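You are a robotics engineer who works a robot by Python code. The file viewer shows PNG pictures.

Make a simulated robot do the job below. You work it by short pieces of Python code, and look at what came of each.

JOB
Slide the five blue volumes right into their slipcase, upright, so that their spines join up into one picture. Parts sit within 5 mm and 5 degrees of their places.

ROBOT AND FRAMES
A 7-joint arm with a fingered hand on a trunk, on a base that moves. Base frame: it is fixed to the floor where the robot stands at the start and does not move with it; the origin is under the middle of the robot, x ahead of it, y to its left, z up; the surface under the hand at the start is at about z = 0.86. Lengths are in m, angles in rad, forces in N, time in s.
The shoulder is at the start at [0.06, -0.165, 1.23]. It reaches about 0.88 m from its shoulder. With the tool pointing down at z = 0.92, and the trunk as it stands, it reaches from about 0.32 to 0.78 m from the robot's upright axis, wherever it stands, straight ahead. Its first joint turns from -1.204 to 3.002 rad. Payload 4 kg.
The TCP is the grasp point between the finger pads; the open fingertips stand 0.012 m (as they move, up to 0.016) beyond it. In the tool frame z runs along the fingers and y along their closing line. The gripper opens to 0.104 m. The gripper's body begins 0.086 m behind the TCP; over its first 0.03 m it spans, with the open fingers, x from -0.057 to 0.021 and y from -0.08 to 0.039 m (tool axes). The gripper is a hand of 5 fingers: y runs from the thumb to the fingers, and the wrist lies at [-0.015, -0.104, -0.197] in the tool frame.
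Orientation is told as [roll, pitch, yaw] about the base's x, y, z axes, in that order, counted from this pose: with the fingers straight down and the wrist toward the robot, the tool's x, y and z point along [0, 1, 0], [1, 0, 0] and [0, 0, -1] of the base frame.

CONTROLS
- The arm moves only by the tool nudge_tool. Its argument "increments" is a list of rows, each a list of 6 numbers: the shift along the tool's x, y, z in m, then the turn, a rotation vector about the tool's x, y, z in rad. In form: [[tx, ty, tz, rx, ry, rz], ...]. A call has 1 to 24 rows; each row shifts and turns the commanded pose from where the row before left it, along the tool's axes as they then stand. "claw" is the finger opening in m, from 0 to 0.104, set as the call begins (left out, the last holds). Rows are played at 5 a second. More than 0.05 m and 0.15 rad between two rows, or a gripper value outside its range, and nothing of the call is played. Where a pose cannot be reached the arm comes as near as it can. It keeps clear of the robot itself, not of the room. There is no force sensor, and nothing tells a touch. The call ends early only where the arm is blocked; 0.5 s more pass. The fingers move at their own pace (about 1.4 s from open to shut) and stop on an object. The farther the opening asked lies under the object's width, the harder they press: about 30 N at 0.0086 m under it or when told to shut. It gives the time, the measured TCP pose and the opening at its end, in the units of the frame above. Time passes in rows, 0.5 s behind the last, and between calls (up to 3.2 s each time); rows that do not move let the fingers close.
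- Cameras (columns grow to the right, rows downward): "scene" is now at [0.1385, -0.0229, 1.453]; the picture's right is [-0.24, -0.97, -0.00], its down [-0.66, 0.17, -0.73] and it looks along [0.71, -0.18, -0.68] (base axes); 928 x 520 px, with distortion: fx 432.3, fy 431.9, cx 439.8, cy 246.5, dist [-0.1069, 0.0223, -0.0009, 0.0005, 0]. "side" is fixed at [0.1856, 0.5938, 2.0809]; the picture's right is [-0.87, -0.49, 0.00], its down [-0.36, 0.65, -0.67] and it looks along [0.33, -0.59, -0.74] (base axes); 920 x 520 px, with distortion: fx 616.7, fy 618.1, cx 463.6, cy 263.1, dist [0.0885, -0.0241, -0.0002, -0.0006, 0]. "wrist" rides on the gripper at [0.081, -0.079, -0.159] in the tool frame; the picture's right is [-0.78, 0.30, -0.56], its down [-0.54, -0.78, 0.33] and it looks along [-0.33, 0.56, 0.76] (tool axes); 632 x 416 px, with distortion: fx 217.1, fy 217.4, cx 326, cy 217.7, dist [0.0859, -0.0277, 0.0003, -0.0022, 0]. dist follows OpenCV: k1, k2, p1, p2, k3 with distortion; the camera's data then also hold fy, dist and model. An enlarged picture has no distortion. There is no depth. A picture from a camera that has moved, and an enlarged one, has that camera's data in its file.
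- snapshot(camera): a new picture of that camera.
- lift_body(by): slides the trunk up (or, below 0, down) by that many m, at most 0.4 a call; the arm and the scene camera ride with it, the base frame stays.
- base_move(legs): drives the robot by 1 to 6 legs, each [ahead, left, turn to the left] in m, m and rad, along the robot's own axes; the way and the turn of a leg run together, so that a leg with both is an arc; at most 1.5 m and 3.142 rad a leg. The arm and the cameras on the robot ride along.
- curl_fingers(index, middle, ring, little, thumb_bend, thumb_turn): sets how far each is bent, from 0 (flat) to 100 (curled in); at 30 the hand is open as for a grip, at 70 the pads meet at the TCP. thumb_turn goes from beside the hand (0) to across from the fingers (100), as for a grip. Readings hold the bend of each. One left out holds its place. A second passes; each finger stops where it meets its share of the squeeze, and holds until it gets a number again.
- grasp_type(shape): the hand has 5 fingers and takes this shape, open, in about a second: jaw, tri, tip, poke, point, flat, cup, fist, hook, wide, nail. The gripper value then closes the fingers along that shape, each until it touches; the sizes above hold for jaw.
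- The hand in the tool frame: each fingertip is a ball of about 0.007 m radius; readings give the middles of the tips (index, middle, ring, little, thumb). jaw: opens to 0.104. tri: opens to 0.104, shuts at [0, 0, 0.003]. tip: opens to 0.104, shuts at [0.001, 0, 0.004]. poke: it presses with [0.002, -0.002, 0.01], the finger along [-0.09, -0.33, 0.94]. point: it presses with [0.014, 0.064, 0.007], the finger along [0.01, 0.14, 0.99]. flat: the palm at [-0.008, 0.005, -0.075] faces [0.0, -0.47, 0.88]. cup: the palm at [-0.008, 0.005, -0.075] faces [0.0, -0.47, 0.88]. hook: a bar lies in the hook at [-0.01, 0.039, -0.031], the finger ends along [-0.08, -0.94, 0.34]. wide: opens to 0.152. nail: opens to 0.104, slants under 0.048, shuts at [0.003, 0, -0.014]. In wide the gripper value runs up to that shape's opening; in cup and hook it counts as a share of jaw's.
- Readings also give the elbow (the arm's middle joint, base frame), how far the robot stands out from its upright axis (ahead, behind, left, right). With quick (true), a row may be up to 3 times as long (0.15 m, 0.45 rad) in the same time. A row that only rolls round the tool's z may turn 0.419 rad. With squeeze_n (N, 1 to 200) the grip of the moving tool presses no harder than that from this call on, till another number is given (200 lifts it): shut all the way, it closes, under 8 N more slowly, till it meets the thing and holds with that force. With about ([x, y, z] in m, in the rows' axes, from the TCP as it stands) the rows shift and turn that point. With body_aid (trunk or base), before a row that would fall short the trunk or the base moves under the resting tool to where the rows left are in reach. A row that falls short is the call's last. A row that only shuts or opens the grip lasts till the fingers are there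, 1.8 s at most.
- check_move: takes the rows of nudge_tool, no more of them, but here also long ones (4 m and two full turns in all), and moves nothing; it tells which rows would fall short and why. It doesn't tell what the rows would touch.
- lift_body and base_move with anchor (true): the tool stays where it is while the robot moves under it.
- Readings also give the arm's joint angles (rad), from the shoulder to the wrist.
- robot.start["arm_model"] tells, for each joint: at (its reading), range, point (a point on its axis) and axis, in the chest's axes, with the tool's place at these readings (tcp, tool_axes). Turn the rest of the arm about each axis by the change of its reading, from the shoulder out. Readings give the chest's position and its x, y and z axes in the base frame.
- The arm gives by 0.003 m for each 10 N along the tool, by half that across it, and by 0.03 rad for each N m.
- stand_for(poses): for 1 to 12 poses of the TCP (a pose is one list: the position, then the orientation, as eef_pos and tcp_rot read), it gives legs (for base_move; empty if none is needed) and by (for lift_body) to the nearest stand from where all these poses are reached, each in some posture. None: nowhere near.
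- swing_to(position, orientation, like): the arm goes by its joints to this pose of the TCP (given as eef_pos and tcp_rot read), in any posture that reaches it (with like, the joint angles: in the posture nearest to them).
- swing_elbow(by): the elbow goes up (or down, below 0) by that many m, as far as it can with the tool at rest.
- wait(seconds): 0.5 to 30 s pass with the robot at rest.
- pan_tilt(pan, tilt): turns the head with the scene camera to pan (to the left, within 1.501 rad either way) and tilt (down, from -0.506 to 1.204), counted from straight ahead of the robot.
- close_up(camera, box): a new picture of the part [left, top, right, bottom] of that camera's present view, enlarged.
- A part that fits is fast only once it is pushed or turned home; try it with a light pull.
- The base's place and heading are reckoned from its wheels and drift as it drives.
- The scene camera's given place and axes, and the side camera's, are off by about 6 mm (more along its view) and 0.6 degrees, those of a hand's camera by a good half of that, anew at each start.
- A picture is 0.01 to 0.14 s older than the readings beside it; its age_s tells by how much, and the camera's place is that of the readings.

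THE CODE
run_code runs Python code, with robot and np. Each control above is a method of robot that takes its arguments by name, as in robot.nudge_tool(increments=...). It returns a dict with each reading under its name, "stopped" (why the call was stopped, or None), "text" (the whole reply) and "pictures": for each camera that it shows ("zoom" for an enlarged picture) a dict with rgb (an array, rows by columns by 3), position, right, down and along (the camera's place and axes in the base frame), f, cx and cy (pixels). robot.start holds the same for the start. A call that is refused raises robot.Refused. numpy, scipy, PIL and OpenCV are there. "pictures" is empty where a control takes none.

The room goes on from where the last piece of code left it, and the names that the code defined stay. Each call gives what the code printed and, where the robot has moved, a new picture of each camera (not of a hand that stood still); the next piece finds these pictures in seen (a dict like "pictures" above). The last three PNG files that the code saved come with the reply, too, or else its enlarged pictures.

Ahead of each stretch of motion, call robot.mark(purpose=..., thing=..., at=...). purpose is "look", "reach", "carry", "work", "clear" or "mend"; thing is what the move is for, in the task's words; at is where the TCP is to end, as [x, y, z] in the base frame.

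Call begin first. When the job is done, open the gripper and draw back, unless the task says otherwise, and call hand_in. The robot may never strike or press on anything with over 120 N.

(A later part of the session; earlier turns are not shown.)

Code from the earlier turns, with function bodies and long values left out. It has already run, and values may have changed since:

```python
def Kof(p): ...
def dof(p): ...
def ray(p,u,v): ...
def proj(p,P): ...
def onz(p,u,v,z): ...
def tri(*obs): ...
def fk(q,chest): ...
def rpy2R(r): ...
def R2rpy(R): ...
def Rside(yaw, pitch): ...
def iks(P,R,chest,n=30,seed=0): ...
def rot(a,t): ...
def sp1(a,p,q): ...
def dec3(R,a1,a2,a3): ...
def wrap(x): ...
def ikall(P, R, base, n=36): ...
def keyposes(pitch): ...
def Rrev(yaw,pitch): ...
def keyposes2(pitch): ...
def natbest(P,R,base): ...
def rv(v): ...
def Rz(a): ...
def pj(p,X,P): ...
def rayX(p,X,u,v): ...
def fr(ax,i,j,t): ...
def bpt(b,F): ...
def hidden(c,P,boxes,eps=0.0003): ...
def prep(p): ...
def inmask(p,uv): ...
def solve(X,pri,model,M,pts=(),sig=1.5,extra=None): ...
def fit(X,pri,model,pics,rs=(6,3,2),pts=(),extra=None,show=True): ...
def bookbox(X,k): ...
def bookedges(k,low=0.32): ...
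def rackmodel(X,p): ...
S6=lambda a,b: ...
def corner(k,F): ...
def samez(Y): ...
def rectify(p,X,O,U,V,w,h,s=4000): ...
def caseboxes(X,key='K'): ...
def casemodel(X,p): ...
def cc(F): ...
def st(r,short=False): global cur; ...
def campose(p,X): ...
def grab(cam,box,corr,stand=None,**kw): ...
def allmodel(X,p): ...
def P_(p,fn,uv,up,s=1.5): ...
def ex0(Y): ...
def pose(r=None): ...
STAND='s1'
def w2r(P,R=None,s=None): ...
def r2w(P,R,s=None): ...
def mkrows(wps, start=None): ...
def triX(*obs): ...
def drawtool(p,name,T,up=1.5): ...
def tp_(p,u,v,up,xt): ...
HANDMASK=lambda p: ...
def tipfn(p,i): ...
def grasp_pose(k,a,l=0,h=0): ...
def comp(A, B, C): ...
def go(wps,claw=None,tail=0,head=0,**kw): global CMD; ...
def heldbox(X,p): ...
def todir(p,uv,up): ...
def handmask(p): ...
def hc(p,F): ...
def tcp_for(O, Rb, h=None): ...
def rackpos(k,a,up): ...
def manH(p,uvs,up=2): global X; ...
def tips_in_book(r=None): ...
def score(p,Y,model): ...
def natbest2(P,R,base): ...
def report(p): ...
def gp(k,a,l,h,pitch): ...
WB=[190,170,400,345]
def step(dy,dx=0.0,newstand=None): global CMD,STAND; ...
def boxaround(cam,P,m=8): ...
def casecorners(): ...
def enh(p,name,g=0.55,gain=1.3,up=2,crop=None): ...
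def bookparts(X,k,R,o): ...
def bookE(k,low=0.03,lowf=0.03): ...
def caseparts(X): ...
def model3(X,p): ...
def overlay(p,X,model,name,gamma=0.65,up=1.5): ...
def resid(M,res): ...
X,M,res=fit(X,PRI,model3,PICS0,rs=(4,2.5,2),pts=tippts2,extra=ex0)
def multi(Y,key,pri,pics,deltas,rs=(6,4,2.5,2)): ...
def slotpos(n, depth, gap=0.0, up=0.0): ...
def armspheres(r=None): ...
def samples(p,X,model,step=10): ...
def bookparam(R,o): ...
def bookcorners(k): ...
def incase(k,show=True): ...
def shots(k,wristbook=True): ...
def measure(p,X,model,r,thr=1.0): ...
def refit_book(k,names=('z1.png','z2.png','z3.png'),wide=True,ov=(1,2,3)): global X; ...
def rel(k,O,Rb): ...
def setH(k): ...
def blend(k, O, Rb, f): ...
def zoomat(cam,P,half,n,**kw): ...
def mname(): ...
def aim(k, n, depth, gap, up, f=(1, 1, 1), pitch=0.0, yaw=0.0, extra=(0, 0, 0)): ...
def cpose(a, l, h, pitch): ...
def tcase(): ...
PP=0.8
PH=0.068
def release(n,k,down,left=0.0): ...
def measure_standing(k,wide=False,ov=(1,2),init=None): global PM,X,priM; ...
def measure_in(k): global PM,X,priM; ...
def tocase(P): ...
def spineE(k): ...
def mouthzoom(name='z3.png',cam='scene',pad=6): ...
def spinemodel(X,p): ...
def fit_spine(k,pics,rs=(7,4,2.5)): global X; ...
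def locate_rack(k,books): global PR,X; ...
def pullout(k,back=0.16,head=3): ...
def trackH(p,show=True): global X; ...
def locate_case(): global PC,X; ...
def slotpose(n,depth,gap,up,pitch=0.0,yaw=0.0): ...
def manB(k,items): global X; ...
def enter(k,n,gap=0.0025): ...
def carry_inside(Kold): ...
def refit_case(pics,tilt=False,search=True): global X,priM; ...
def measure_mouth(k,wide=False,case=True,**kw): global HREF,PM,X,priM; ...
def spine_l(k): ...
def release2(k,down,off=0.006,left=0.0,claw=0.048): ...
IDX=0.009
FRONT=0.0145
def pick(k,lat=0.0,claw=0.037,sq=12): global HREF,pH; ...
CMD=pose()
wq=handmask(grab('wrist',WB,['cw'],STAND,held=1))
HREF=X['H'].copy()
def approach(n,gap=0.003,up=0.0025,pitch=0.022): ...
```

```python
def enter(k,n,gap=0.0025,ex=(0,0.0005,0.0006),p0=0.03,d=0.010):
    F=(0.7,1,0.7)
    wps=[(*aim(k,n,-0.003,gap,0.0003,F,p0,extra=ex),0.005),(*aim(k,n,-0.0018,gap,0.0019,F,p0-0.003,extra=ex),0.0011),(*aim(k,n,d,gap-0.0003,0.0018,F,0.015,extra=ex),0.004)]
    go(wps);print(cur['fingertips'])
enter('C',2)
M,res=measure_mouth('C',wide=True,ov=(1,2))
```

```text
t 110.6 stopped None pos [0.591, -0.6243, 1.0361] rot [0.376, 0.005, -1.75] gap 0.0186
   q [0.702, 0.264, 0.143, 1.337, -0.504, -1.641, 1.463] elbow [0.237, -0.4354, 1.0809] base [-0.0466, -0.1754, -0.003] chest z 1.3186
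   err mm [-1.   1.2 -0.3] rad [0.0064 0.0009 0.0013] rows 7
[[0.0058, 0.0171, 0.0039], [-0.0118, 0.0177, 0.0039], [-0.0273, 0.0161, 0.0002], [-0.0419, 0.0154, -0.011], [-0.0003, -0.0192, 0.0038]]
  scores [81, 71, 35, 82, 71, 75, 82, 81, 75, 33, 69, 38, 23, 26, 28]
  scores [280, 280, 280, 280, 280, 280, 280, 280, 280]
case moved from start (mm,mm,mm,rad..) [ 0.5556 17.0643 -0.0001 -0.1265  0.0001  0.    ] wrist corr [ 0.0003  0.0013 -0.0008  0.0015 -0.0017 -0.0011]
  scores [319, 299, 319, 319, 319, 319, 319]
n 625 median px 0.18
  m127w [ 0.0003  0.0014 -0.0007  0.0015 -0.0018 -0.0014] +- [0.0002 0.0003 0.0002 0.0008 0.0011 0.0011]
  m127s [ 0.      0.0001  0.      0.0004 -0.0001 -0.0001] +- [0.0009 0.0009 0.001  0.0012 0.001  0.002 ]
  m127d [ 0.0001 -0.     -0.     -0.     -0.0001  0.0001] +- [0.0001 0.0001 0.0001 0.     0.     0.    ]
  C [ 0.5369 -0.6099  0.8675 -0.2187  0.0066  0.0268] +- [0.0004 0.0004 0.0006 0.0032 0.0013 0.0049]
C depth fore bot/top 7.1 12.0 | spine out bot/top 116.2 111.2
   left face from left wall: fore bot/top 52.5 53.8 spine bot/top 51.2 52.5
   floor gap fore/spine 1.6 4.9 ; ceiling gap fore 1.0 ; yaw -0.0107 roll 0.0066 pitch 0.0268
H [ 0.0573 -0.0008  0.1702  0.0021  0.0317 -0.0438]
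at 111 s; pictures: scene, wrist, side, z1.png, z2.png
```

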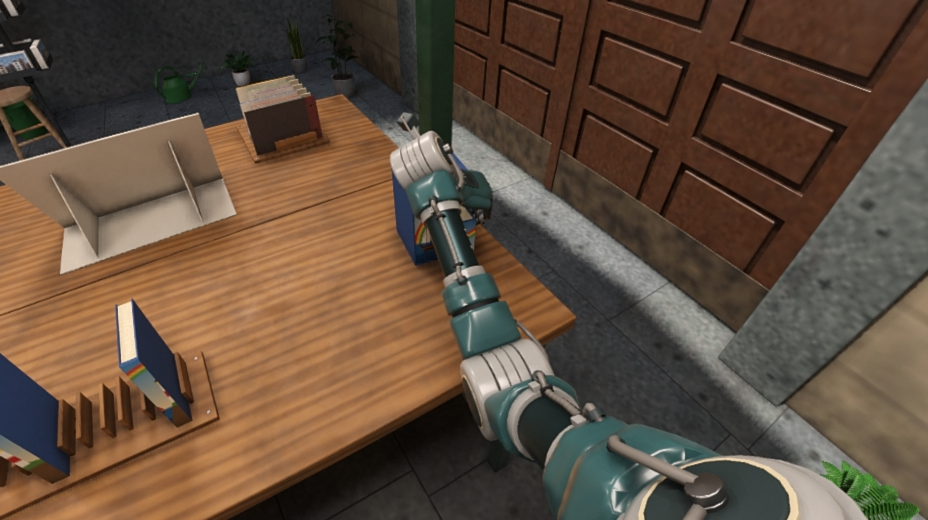

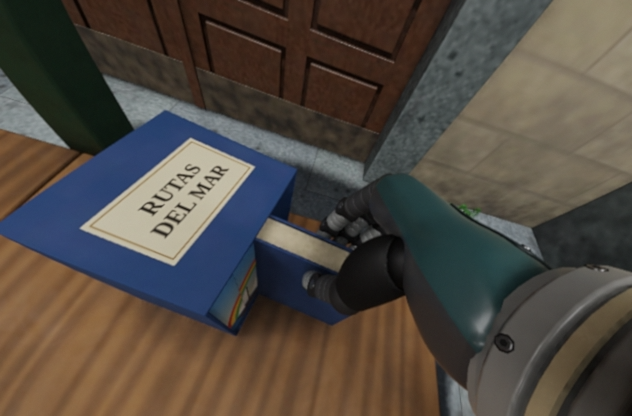

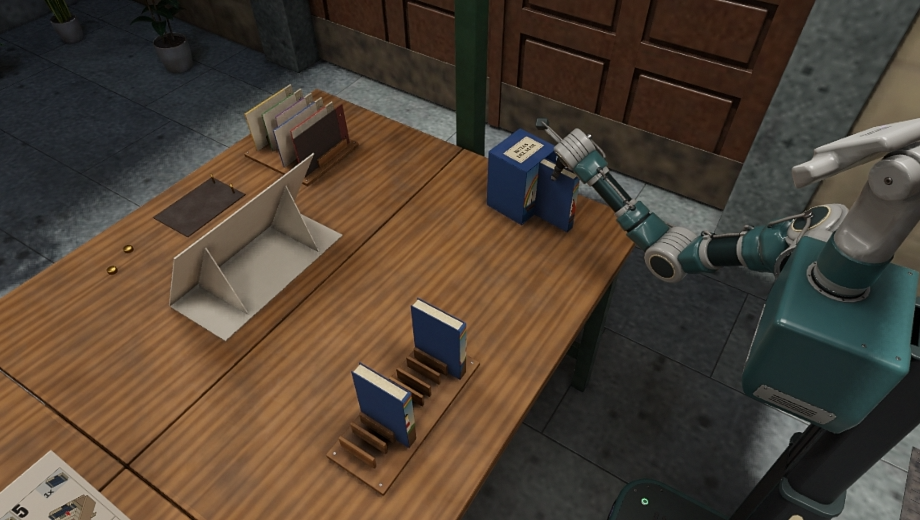

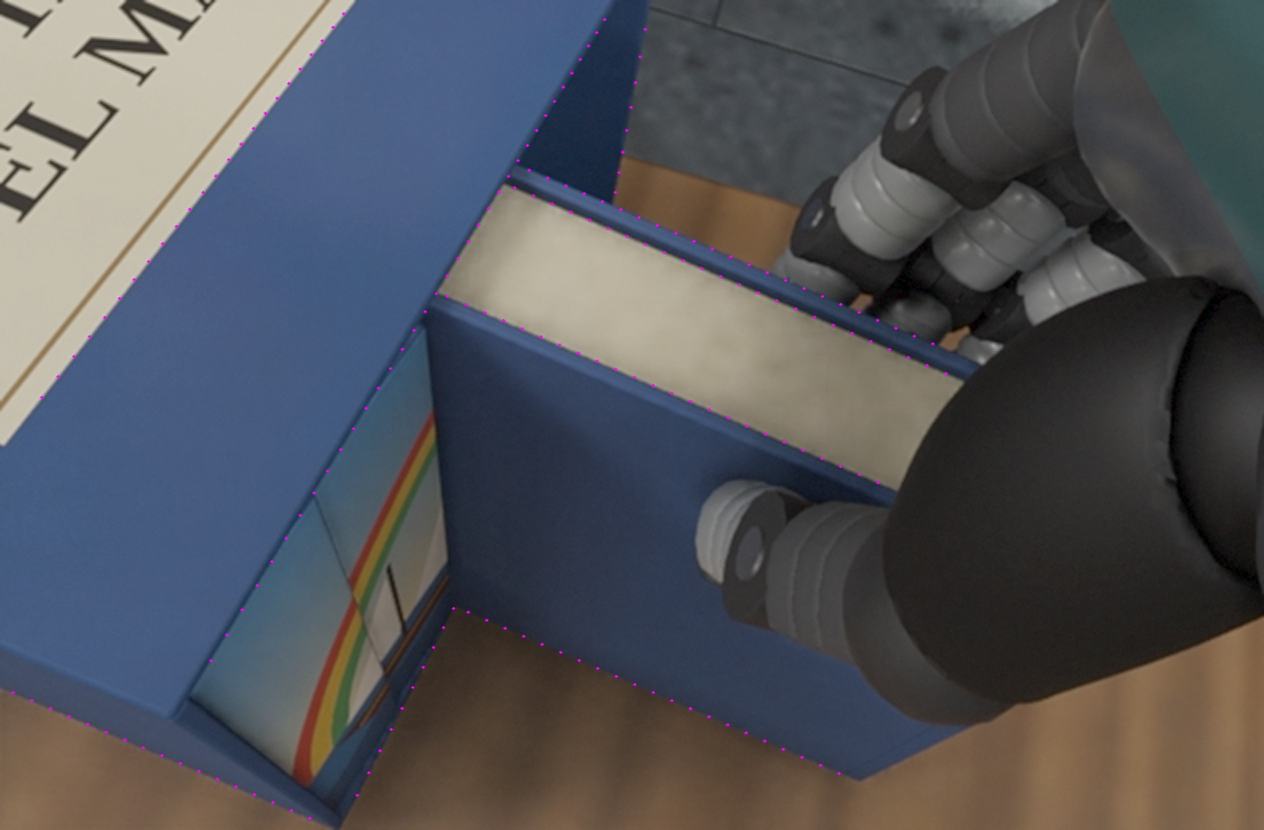

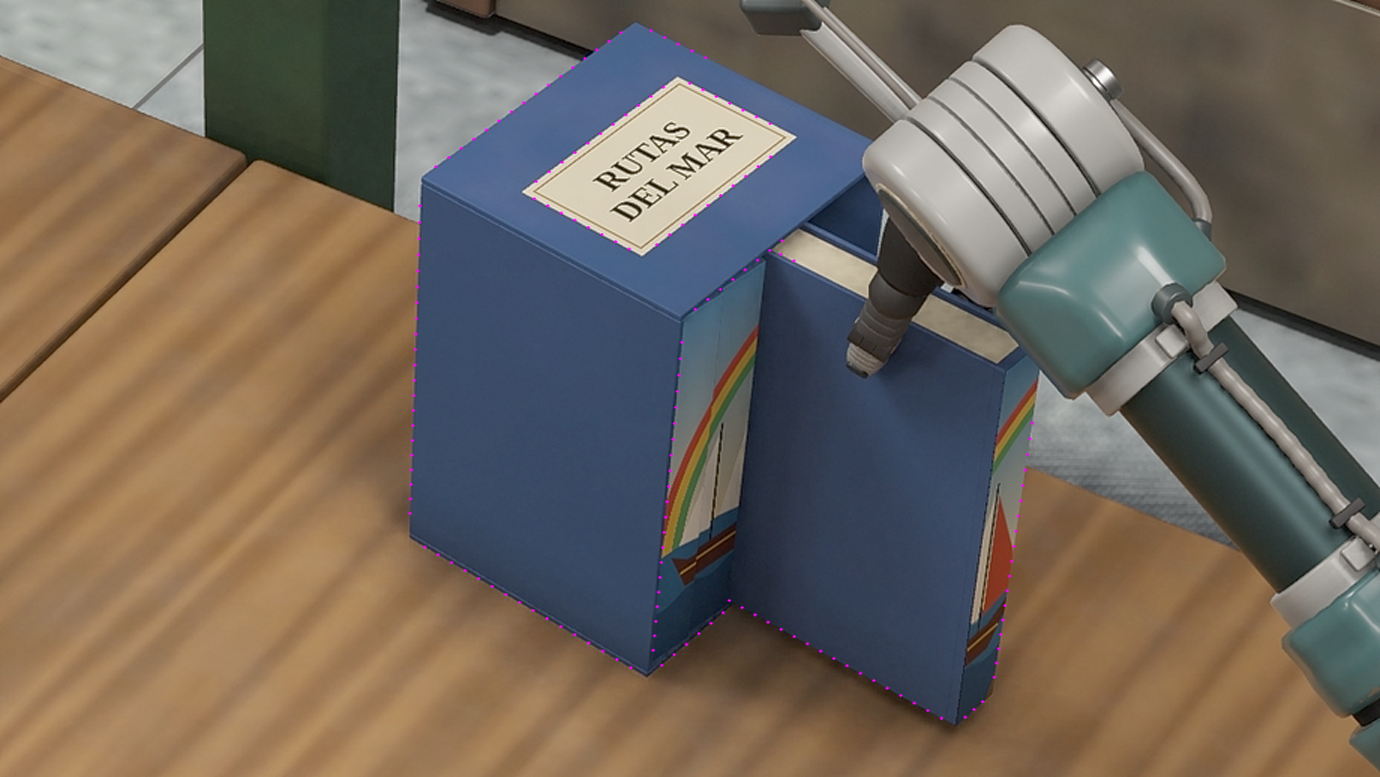

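```python
F=(0.7,1,0.8);ex=(0,-0.0003,0.0003)
go([(*aim('C',2,0.015,0.0016,0.0016,F,0.012,extra=ex),0.004),(*aim('C',2,0.030,0.0018,0.0016,F,0.002,0.003,extra=ex),0.005)])
M,res=measure_mouth('C',wide=True,ov=(1,2))
```

```text
t 112.1 stopped None pos [0.6095, -0.6283, 1.0342] rot [0.404, 0.0, -1.745] gap 0.0179
   q [0.738, 0.265, 0.138, 1.26, -0.51, -1.576, 1.492] elbow [0.2464, -0.4344, 1.0887] base [-0.0466, -0.1754, -0.003] chest z 1.3186
   err mm [-0.6  2.4 -0.9] rad [ 0.0064 -0.0026 -0.0045] rows 5
  scores [27, 24, 24, 61, 53, 40, 61, 61, 53, 24, 59, 59, 41, 20, 51]
  scores [305, 305, 305, 305, 305, 303, 305, 305, 305]
case moved from start (mm,mm,mm,rad..) [ 0.6719 17.4822  0.     -0.1287  0.0001  0.    ] wrist corr [ 0.0005 -0.0007  0.0002  0.0015 -0.0017 -0.0011]
  scores [297, 297, 297, 297, 297, 297, 297]
n 586 median px 0.18
  m128w [ 0.0005 -0.0007  0.0002  0.0016 -0.0015 -0.0011] +- [0.0002 0.0002 0.0002 0.0008 0.0011 0.0011]
  m128s [ 0.      0.0001  0.      0.0005 -0.0001 -0.0001] +- [0.0009 0.0009 0.001  0.0012 0.0009 0.002 ]
  m128d [ 0.0001 -0.      0.     -0.     -0.0001  0.0001] +- [0.0001 0.0001 0.0001 0.     0.     0.    ]
  C [ 0.5599 -0.6173  0.8642 -0.2121  0.0011 -0.0006] +- [0.0004 0.0004 0.0006 0.004  0.0013 0.0051]
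C depth fore bot/top 31.1 31.0 | spine out bot/top 92.1 92.2
   left face from left wall: fore bot/top 54.6 54.8 spine bot/top 54.4 54.6
   floor gap fore/spine 1.7 1.7 ; ceiling gap fore 0.8 ; yaw -0.0019 roll 0.0011 pitch -0.0006
H [ 0.0568  0.0003  0.1699  0.0004  0.0325 -0.0421]
at 112 s; pictures: scene, wrist, side, z1.png, z2.png
```

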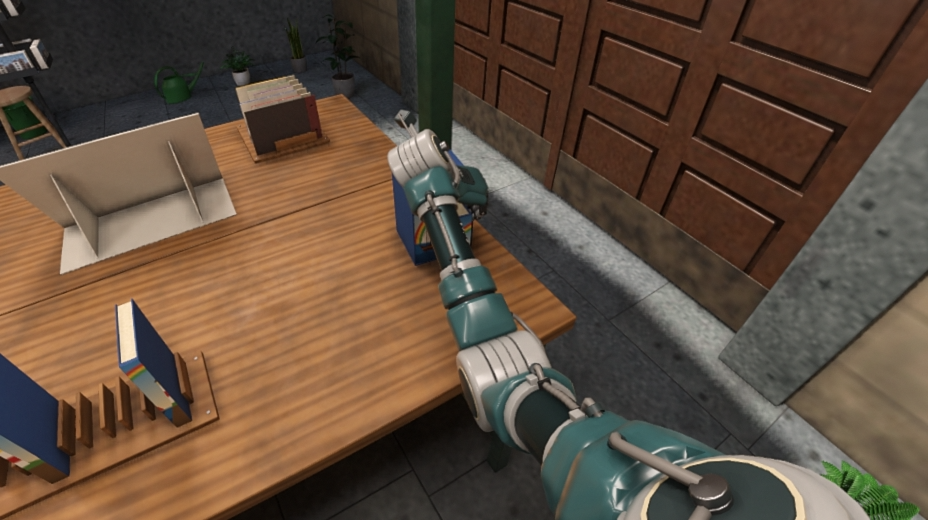

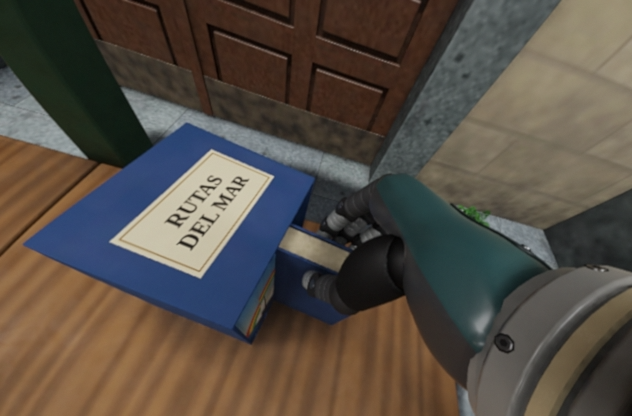

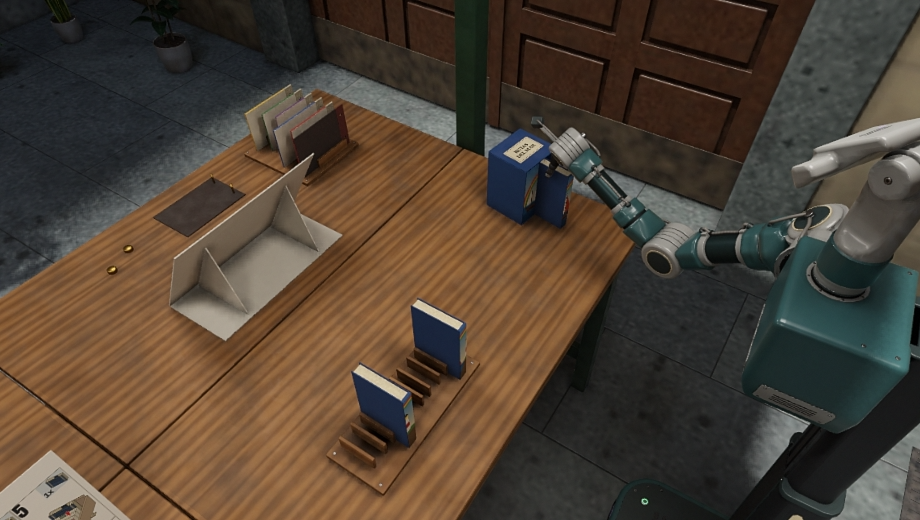

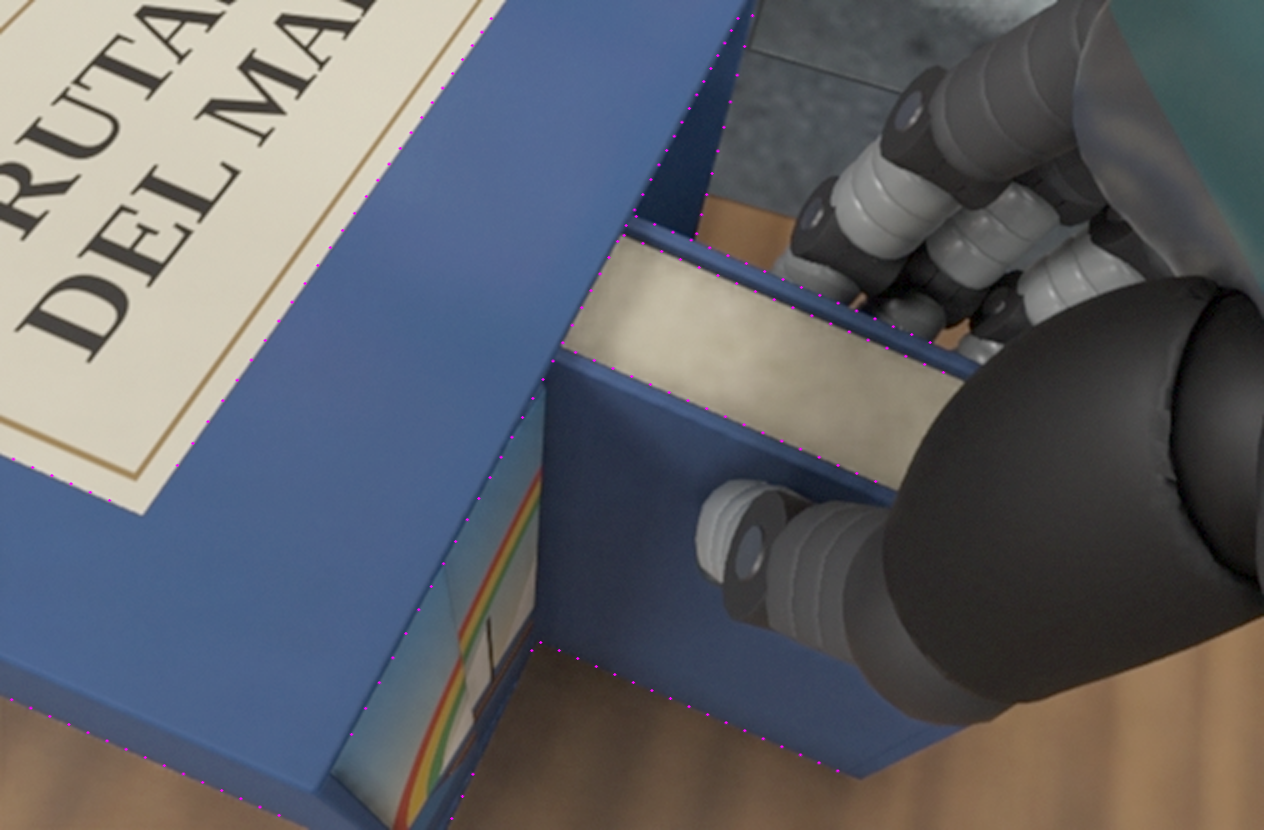

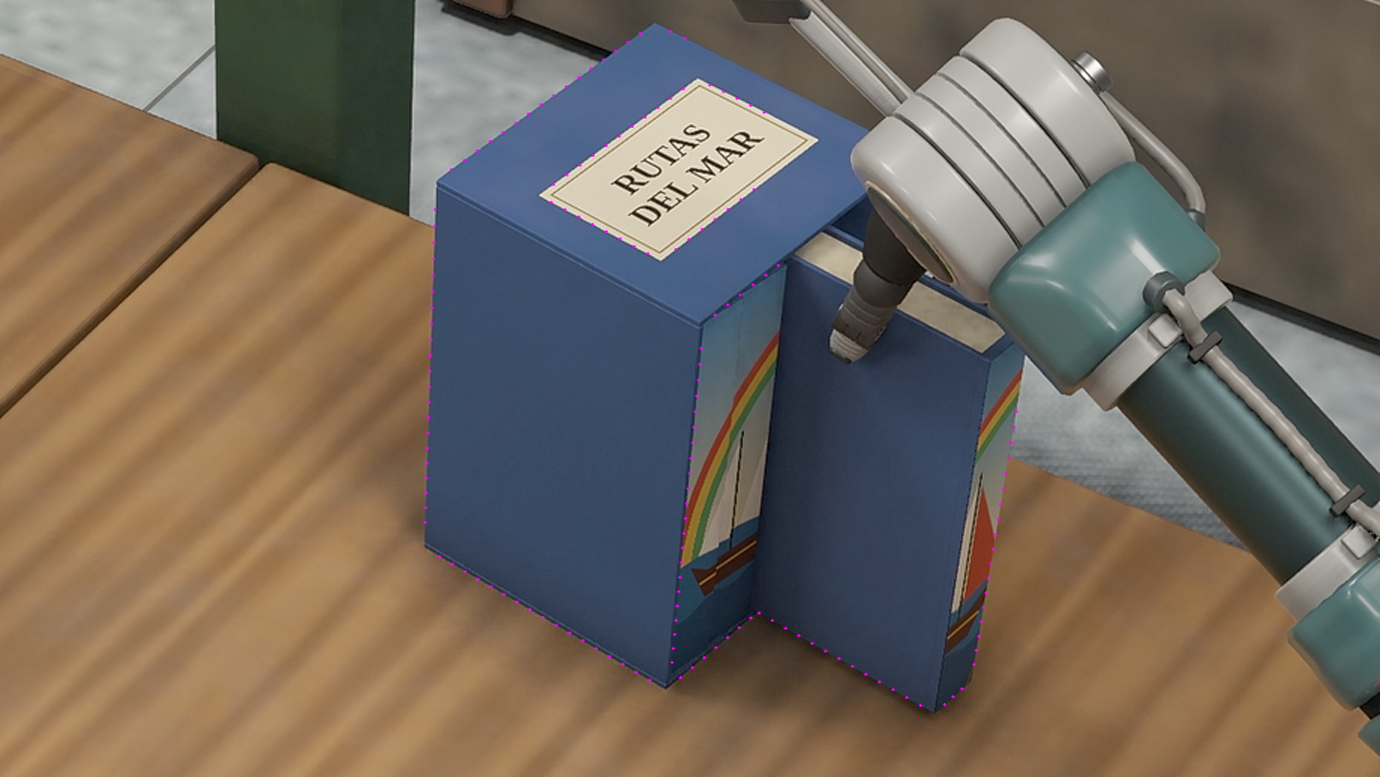

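```python
Rk=Rz(X['K'][3])
go([(CMD[0]+Rk@[0.0165,0.0012,-0.0003],CMD[1],0.0056)])
M,res=measure_mouth('C',wide=False,ov=(1,2))
```

```text
t 113.1 stopped None pos [0.6266, -0.6329, 1.033] rot [0.404, 0.0, -1.747] gap 0.0179
   q [0.791, 0.264, 0.127, 1.164, -0.52, -1.536, 1.517] elbow [0.2565, -0.4361, 1.1008] base [-0.0466, -0.1754, -0.003] chest z 1.3186
   err mm [ 0.1  0.1 -1.8] rad [ 0.0064 -0.0026 -0.0065] rows 3
  scores [305, 226, 305, 208, 305, 226, 305, 305, 304]
case moved from start (mm,mm,mm,rad..) [ 0.7425 17.7146 -0.     -0.1293  0.0001  0.    ] wrist corr [ 0.0013 -0.0002 -0.      0.0019 -0.0012 -0.001 ]
  scores [291, 291, 291, 291, 291, 291, 291]
n 568 median px 0.17
  m129w [ 0.0013 -0.0002 -0.      0.0019 -0.0013 -0.0009] +- [0.0002 0.0002 0.0002 0.0008 0.0012 0.0011]
  m129s [ 0.      0.0001  0.      0.0005 -0.0002 -0.0002] +- [0.0009 0.0009 0.001  0.0011 0.0009 0.0019]
  m129d [ 0.0001 -0.     -0.     -0.     -0.0001  0.0001] +- [0.0001 0.0001 0.0001 0.     0.     0.    ]
  C [ 0.5763 -0.6186  0.8633 -0.2414  0.0002  0.0014] +- [0.0004 0.0004 0.0006 0.0056 0.0014 0.0051]
C depth fore bot/top 47.4 47.6 | spine out bot/top 75.9 75.6
   left face from left wall: fore bot/top 56.3 56.3 spine bot/top 52.5 52.6
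   floor gap fore/spine 0.6 0.8 ; ceiling gap fore 1.9 ; yaw -0.0306 roll 0.0002 pitch 0.0014
H [ 0.0579 -0.0011  0.1697 -0.0009  0.0346 -0.0694]
at 113 s; pictures: scene, wrist, side, z1.png, z2.png
```

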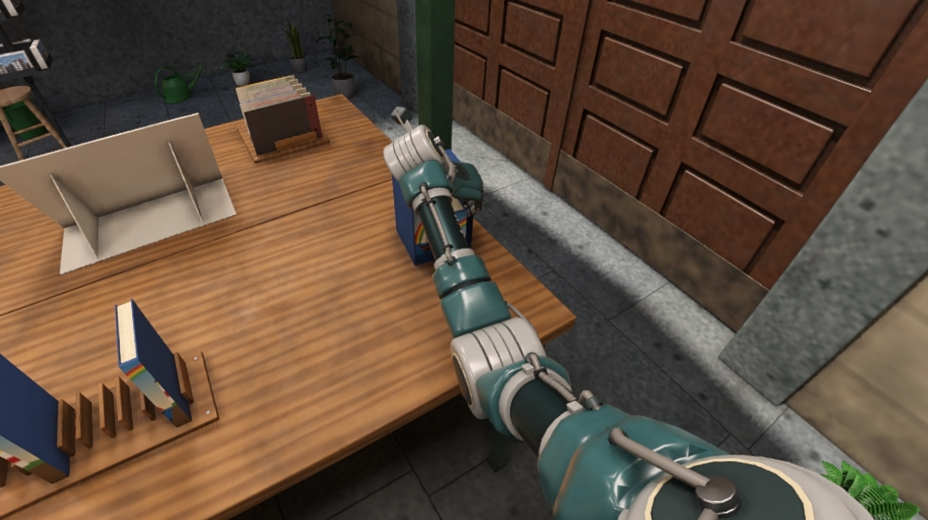

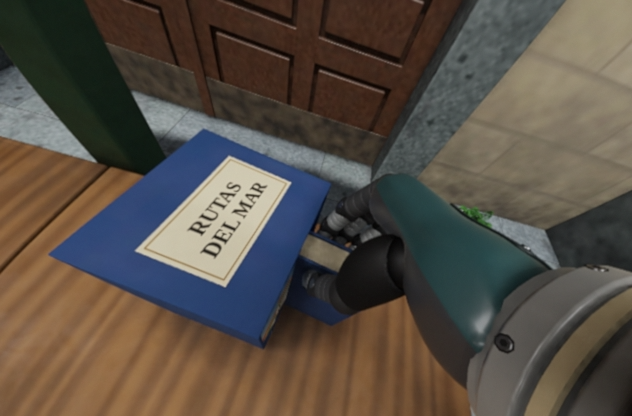

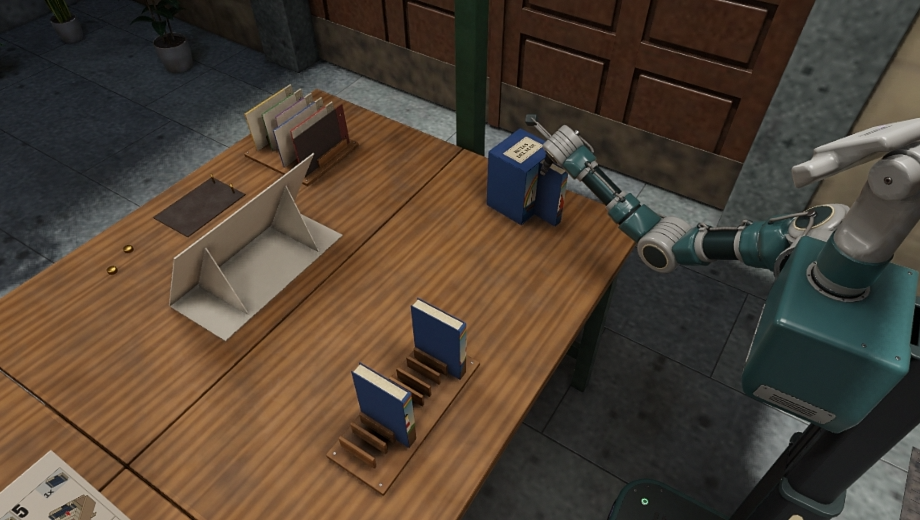

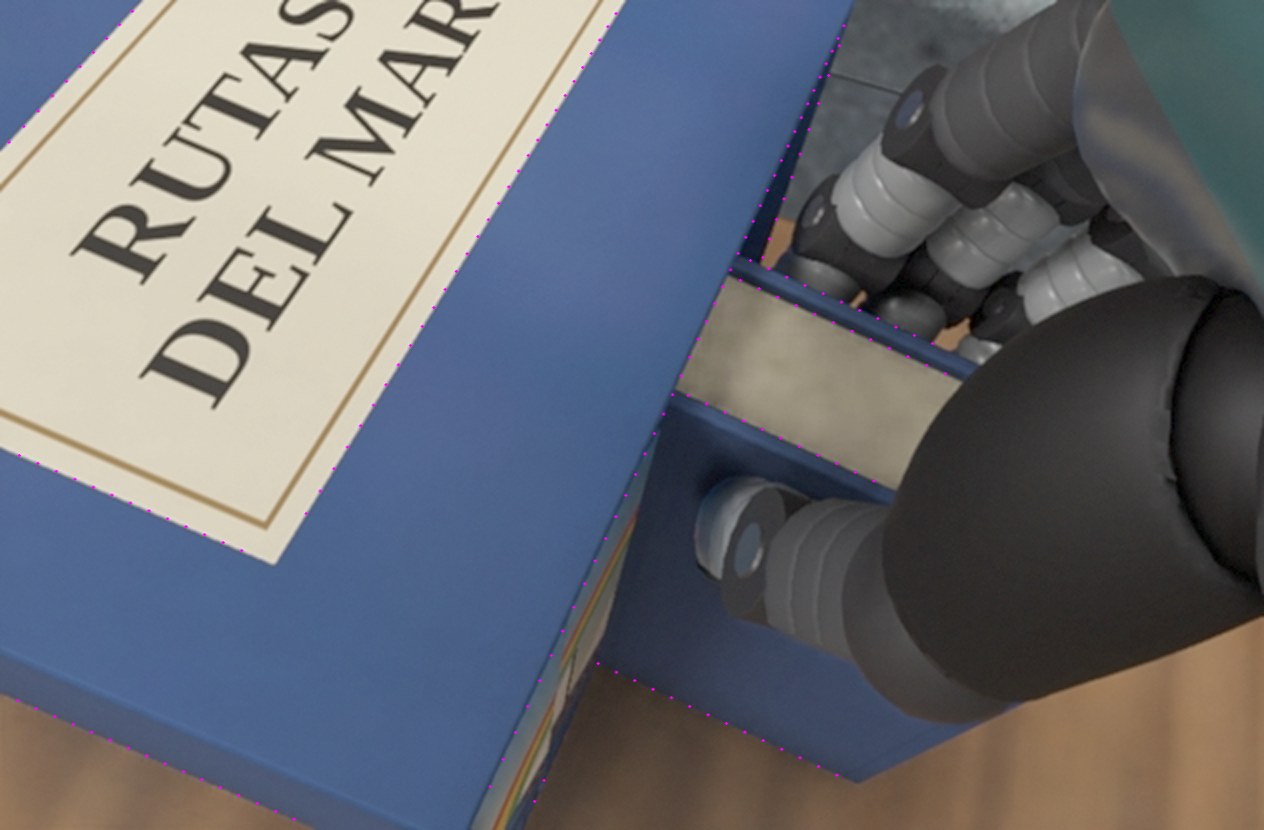

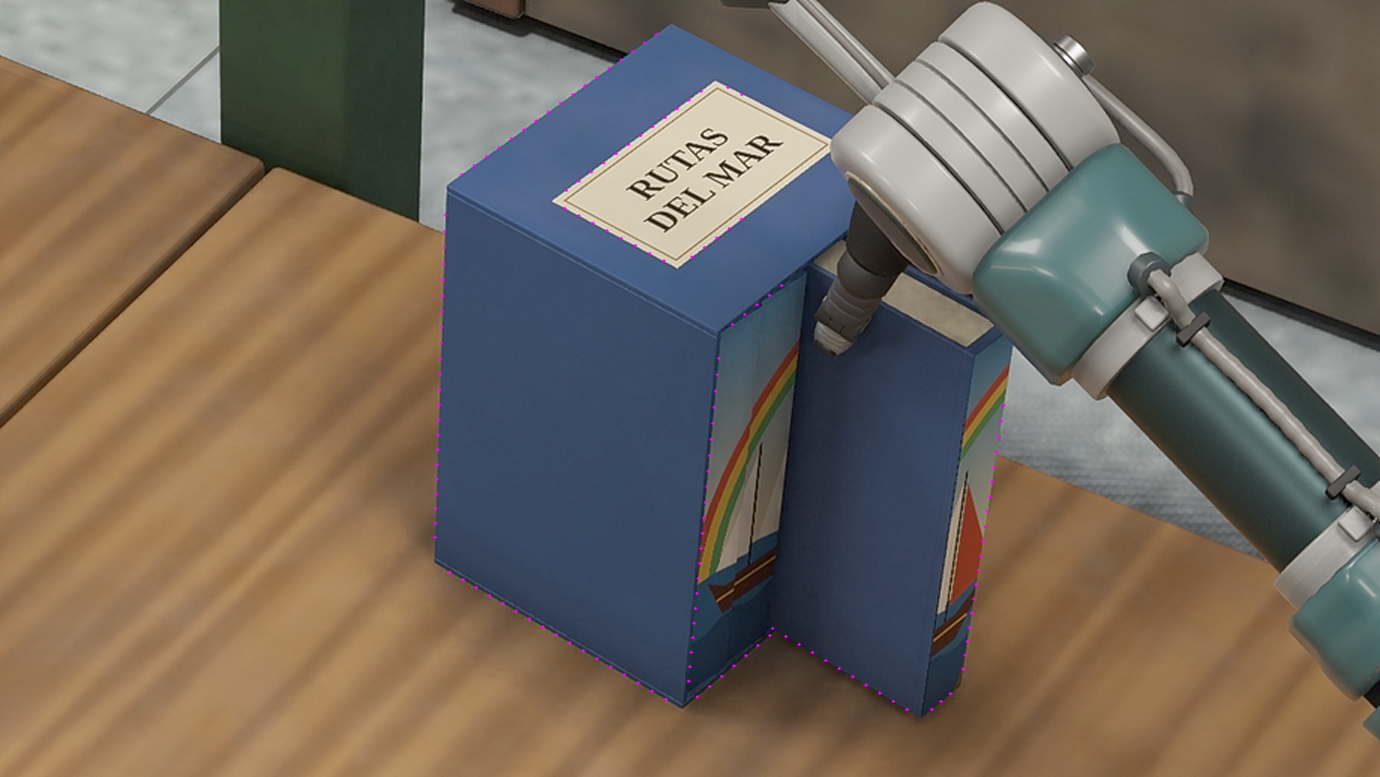

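```python
release2('C',0.001,off=0.010,left=0.0,claw=0.046)
X['C'][2]=0.8598;X['C'][4]=0;X['C'][5]=-0.036
M,res=measure_standing('C',wide=True,ov=(1,2));print(tcase())
```

```text
t 113.4 stopped None pos [0.6267, -0.6327, 1.033] rot [0.405, 0.0, -1.747] gap 0.0179
   q [0.789, 0.264, 0.127, 1.164, -0.52, -1.534, 1.517] elbow [0.2565, -0.4361, 1.1008] base [-0.0466, -0.1754, -0.003] chest z 1.3186
   err mm [ 0.2  0.3 -0.8] rad [ 0.0063 -0.0035 -0.0065] rows 1
t 116.9 stopped None pos [0.5406, -0.6122, 1.0208] rot [0.519, 0.003, -1.787] gap 0.0467
   q [0.463, 0.227, 0.188, 1.641, -0.515, -1.611, 1.553] elbow [0.1745, -0.4228, 1.0326] base [-0.0466, -0.1754, -0.003] chest z 1.3191
   err mm [-0.4  0.  -1.8] rad [ 0.0033  0.0011 -0.0012] rows 9
t 118.4 stopped None pos [0.544, -0.6113, 0.9298] rot [0.767, 0.007, -1.786] gap 0.006
   q [0.241, 0.227, 0.15, 1.55, -0.55, -1.199, 1.943] elbow [0.1104, -0.4193, 1.004] base [-0.0466, -0.1754, -0.003] chest z 1.3196
   err mm [-0.9  1.8 -0.8] rad [ 0.0076  0.0022 -0.0002] rows 5
[[0.006, 0.009, 0.0039], [-0.0112, 0.0099, 0.0038], [-0.0264, 0.0097, 0.0004], [-0.043, 0.0134, -0.0122], [-0.0004, -0.0102, 0.002]]
  scores [297, 297, 297, 297, 297, 297, 297]
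n 790 median px 0.14
  m130w [ 0.      0.0001 -0.0009  0.0005  0.0008 -0.0003] +- [0.0002 0.0003 0.0003 0.0008 0.0011 0.0011]
  m130s [-0.0005  0.0003 -0.      0.0002 -0.0004 -0.0009] +- [0.0008 0.0008 0.0007 0.0009 0.0008 0.0013]
  m130d [ 0.0001 -0.      0.      0.     -0.0001  0.0002] +- [0.0004 0.0004 0.0005 0.0003 0.0003 0.0005]
  C [ 0.5768 -0.6187  0.8597 -0.2447  0.001  -0.0381] +- [0.0004 0.0004 0.0003 0.0043 0.0015 0.0035]
C depth fore bot/top 47.8 40.8 | spine out bot/top 75.3 82.3
   left face from left wall: fore bot/top 56.6 56.6 spine bot/top 52.5 52.4
   floor gap fore/spine 1.9 -2.8 ; ceiling gap fore 0.8 ; yaw -0.0339 roll 0.0010 pitch -0.0381
[-0.1031  0.0649  0.0672]
at 118 s; pictures: scene, wrist, side, z1.png, z2.png
```

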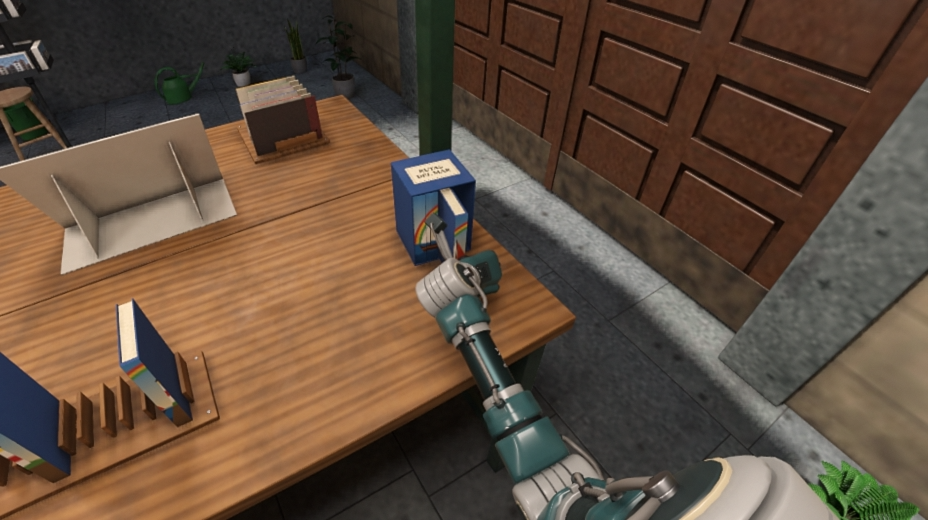

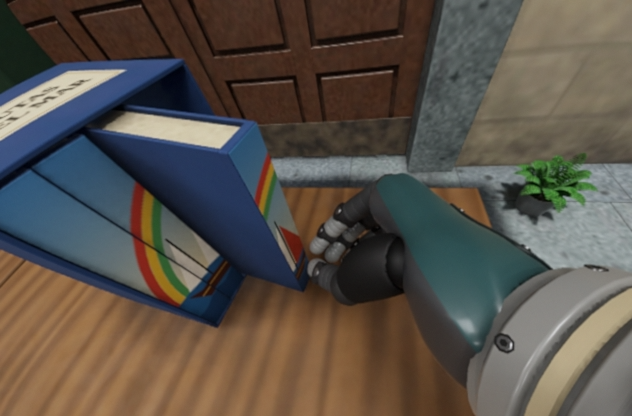

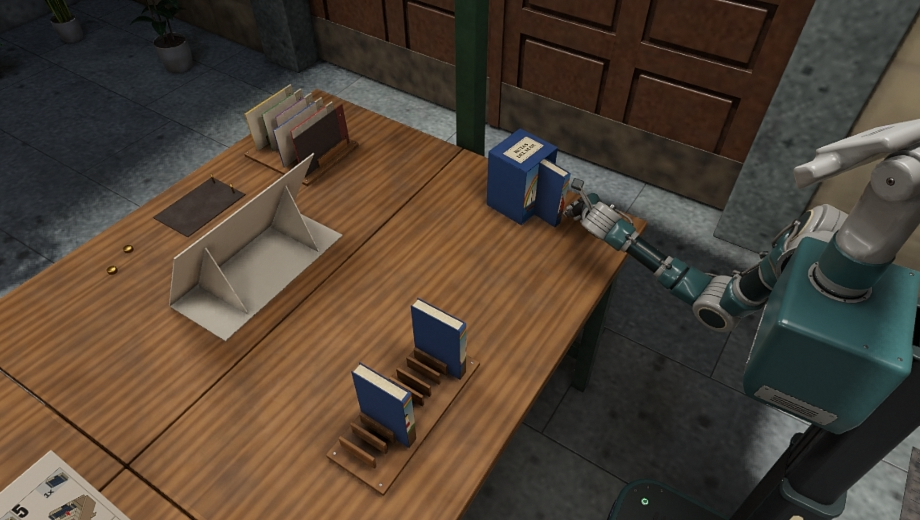

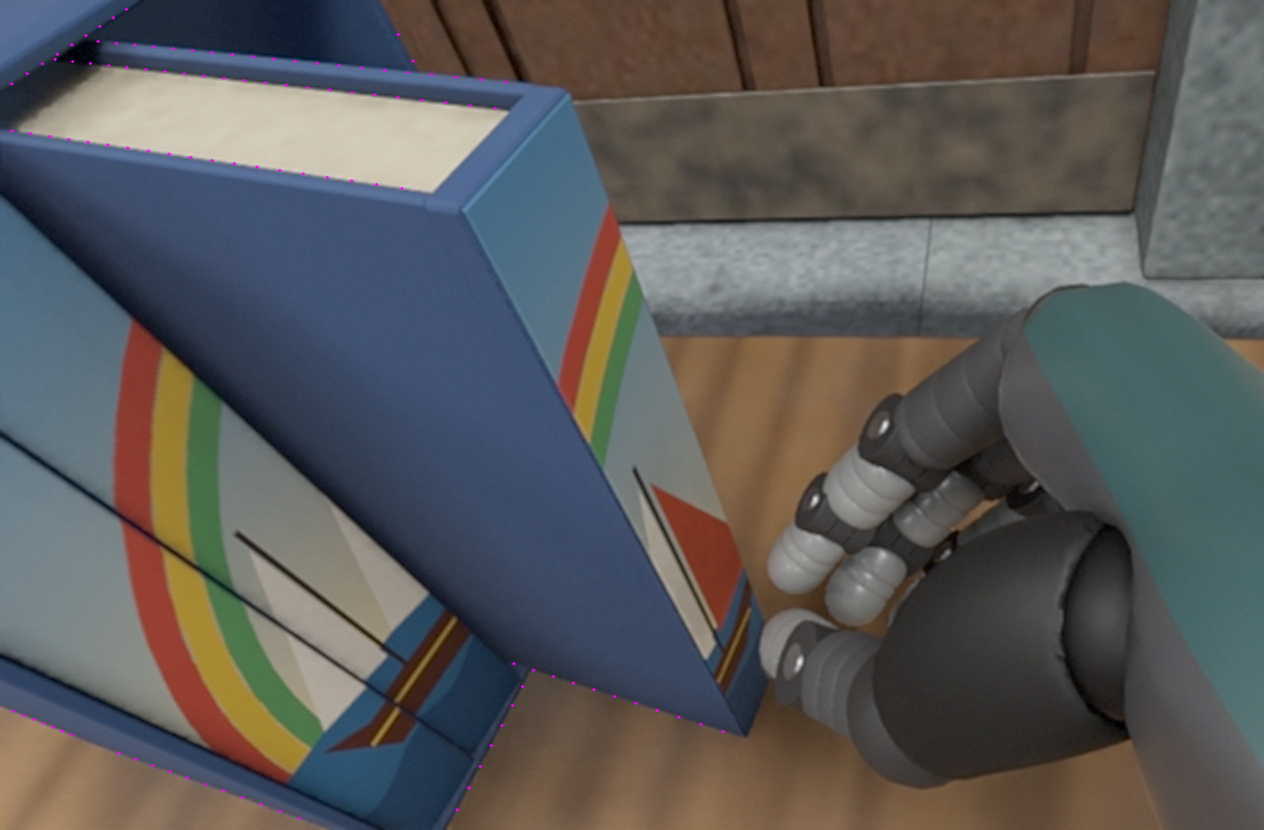

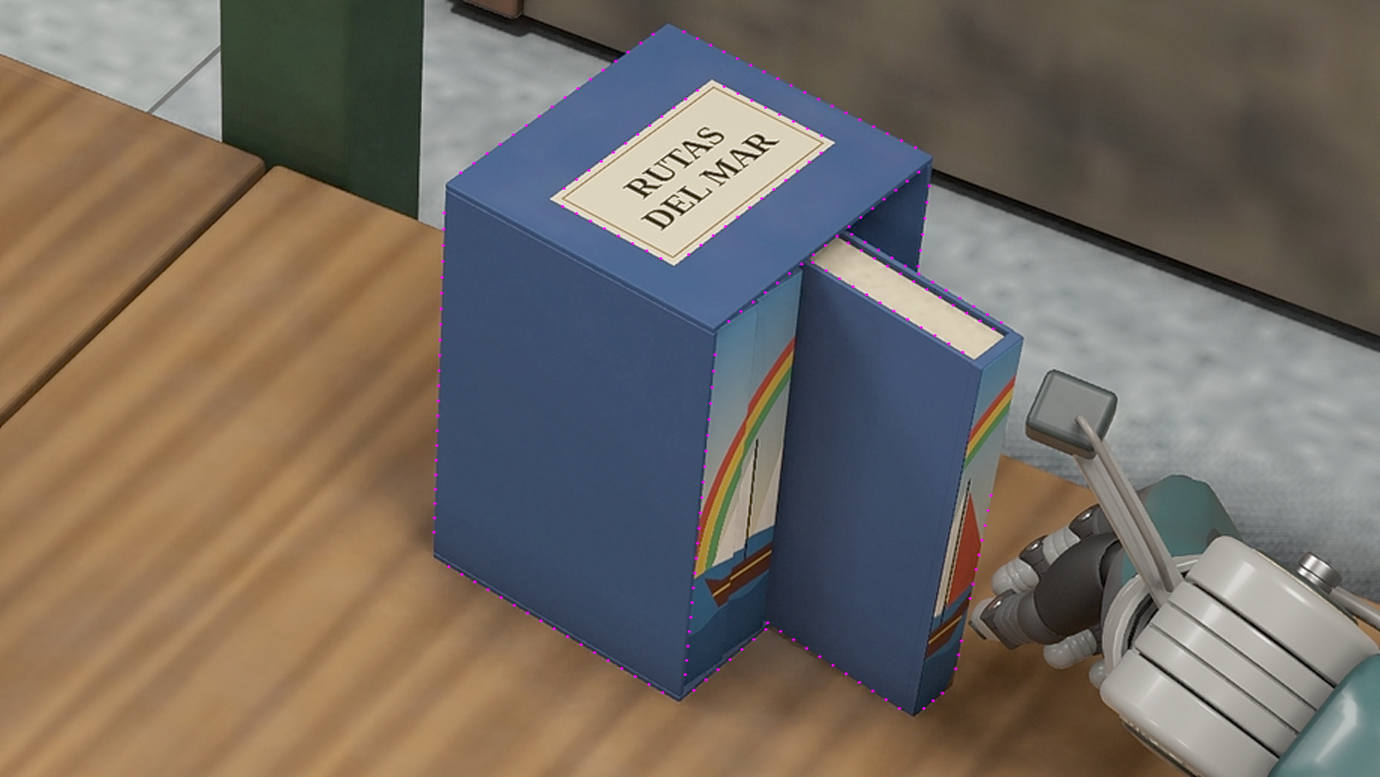

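```python
l,sp=spine_l('C');lt=l+0.0095-IDX
robot.mark(purpose='work',thing='third blue volume',at=list(cpose(0.001-FRONT,lt-0.003,PH-0.002,PP)[0]))
go([(*cpose(sp-0.003-FRONT,lt,PH-0.001,PP),0.006),(*cpose(sp+0.016-FRONT,lt-0.002,PH-0.001,PP),0.007),(*cpose(-0.026-FRONT,lt-0.0025,PH-0.001,PP),0.009)])
print(tcase(),cur['fingertips'])
X['C']=bookparam(*slotpos(2,X['dim'][0]-0.026,0.001,0)[::-1])
M,res=measure_standing('C',wide=True,ov=(1,2));refit_case(PM,search=False)
```

```text
t 120.7 stopped None pos [0.6036, -0.6243, 0.9272] rot [0.77, 0.005, -1.788] gap 0.0054
   q [0.428, 0.229, 0.127, 1.285, -0.595, -1.117, 1.983] elbow [0.168, -0.4224, 1.0285] base [-0.0466, -0.1754, -0.003] chest z 1.3195
   err mm [-1.9 -1.1 -2.4] rad [ 0.0051 -0.0003 -0.0022] rows 9
[-0.0421  0.0649  0.0646] [[0.0067, 0.0101, 0.0037], [-0.0112, 0.0099, 0.0038], [-0.0264, 0.0097, 0.0004], [-0.043, 0.0134, -0.0122], [0.0002, -0.0114, 0.0024]]
  scores [274, 274, 274, 274, 274, 274, 274]
n 689 median px 0.14
  m131w [-0.     -0.0008  0.0003 -0.0005  0.0001  0.0007] +- [0.0002 0.0003 0.0002 0.0008 0.0011 0.0012]
  m131s [-0.      0.0002  0.0001  0.0003 -0.     -0.0008] +- [0.0008 0.0008 0.0008 0.0009 0.0009 0.0014]
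  m131d [ 0.0001 -0.      0.      0.     -0.0001  0.0001] +- [0.0004 0.0004 0.0005 0.0003 0.0003 0.0005]
  C [ 0.6255 -0.6298  0.8629 -0.2691  0.0006  0.0018] +- [0.0005 0.0005 0.0003 0.0161 0.0026 0.0063]
C depth fore bot/top 97.7 98.0 | spine out bot/top 25.4 25.1
   left face from left wall: fore bot/top 60.4 60.5 spine bot/top 53.2 53.3
   floor gap fore/spine 0.1 0.3 ; ceiling gap fore 2.4 ; yaw -0.0583 roll 0.0006 pitch 0.0018
  scores [406]
case moved from start (mm,mm,mm,rad..) [ 0.8191 17.6295  0.0001 -0.1295  0.0001  0.    ] wrist corr [-0.0001 -0.0009  0.0004 -0.0004  0.0002  0.0009]
at 121 s; pictures: scene, wrist, side, z1.png, z2.png
```

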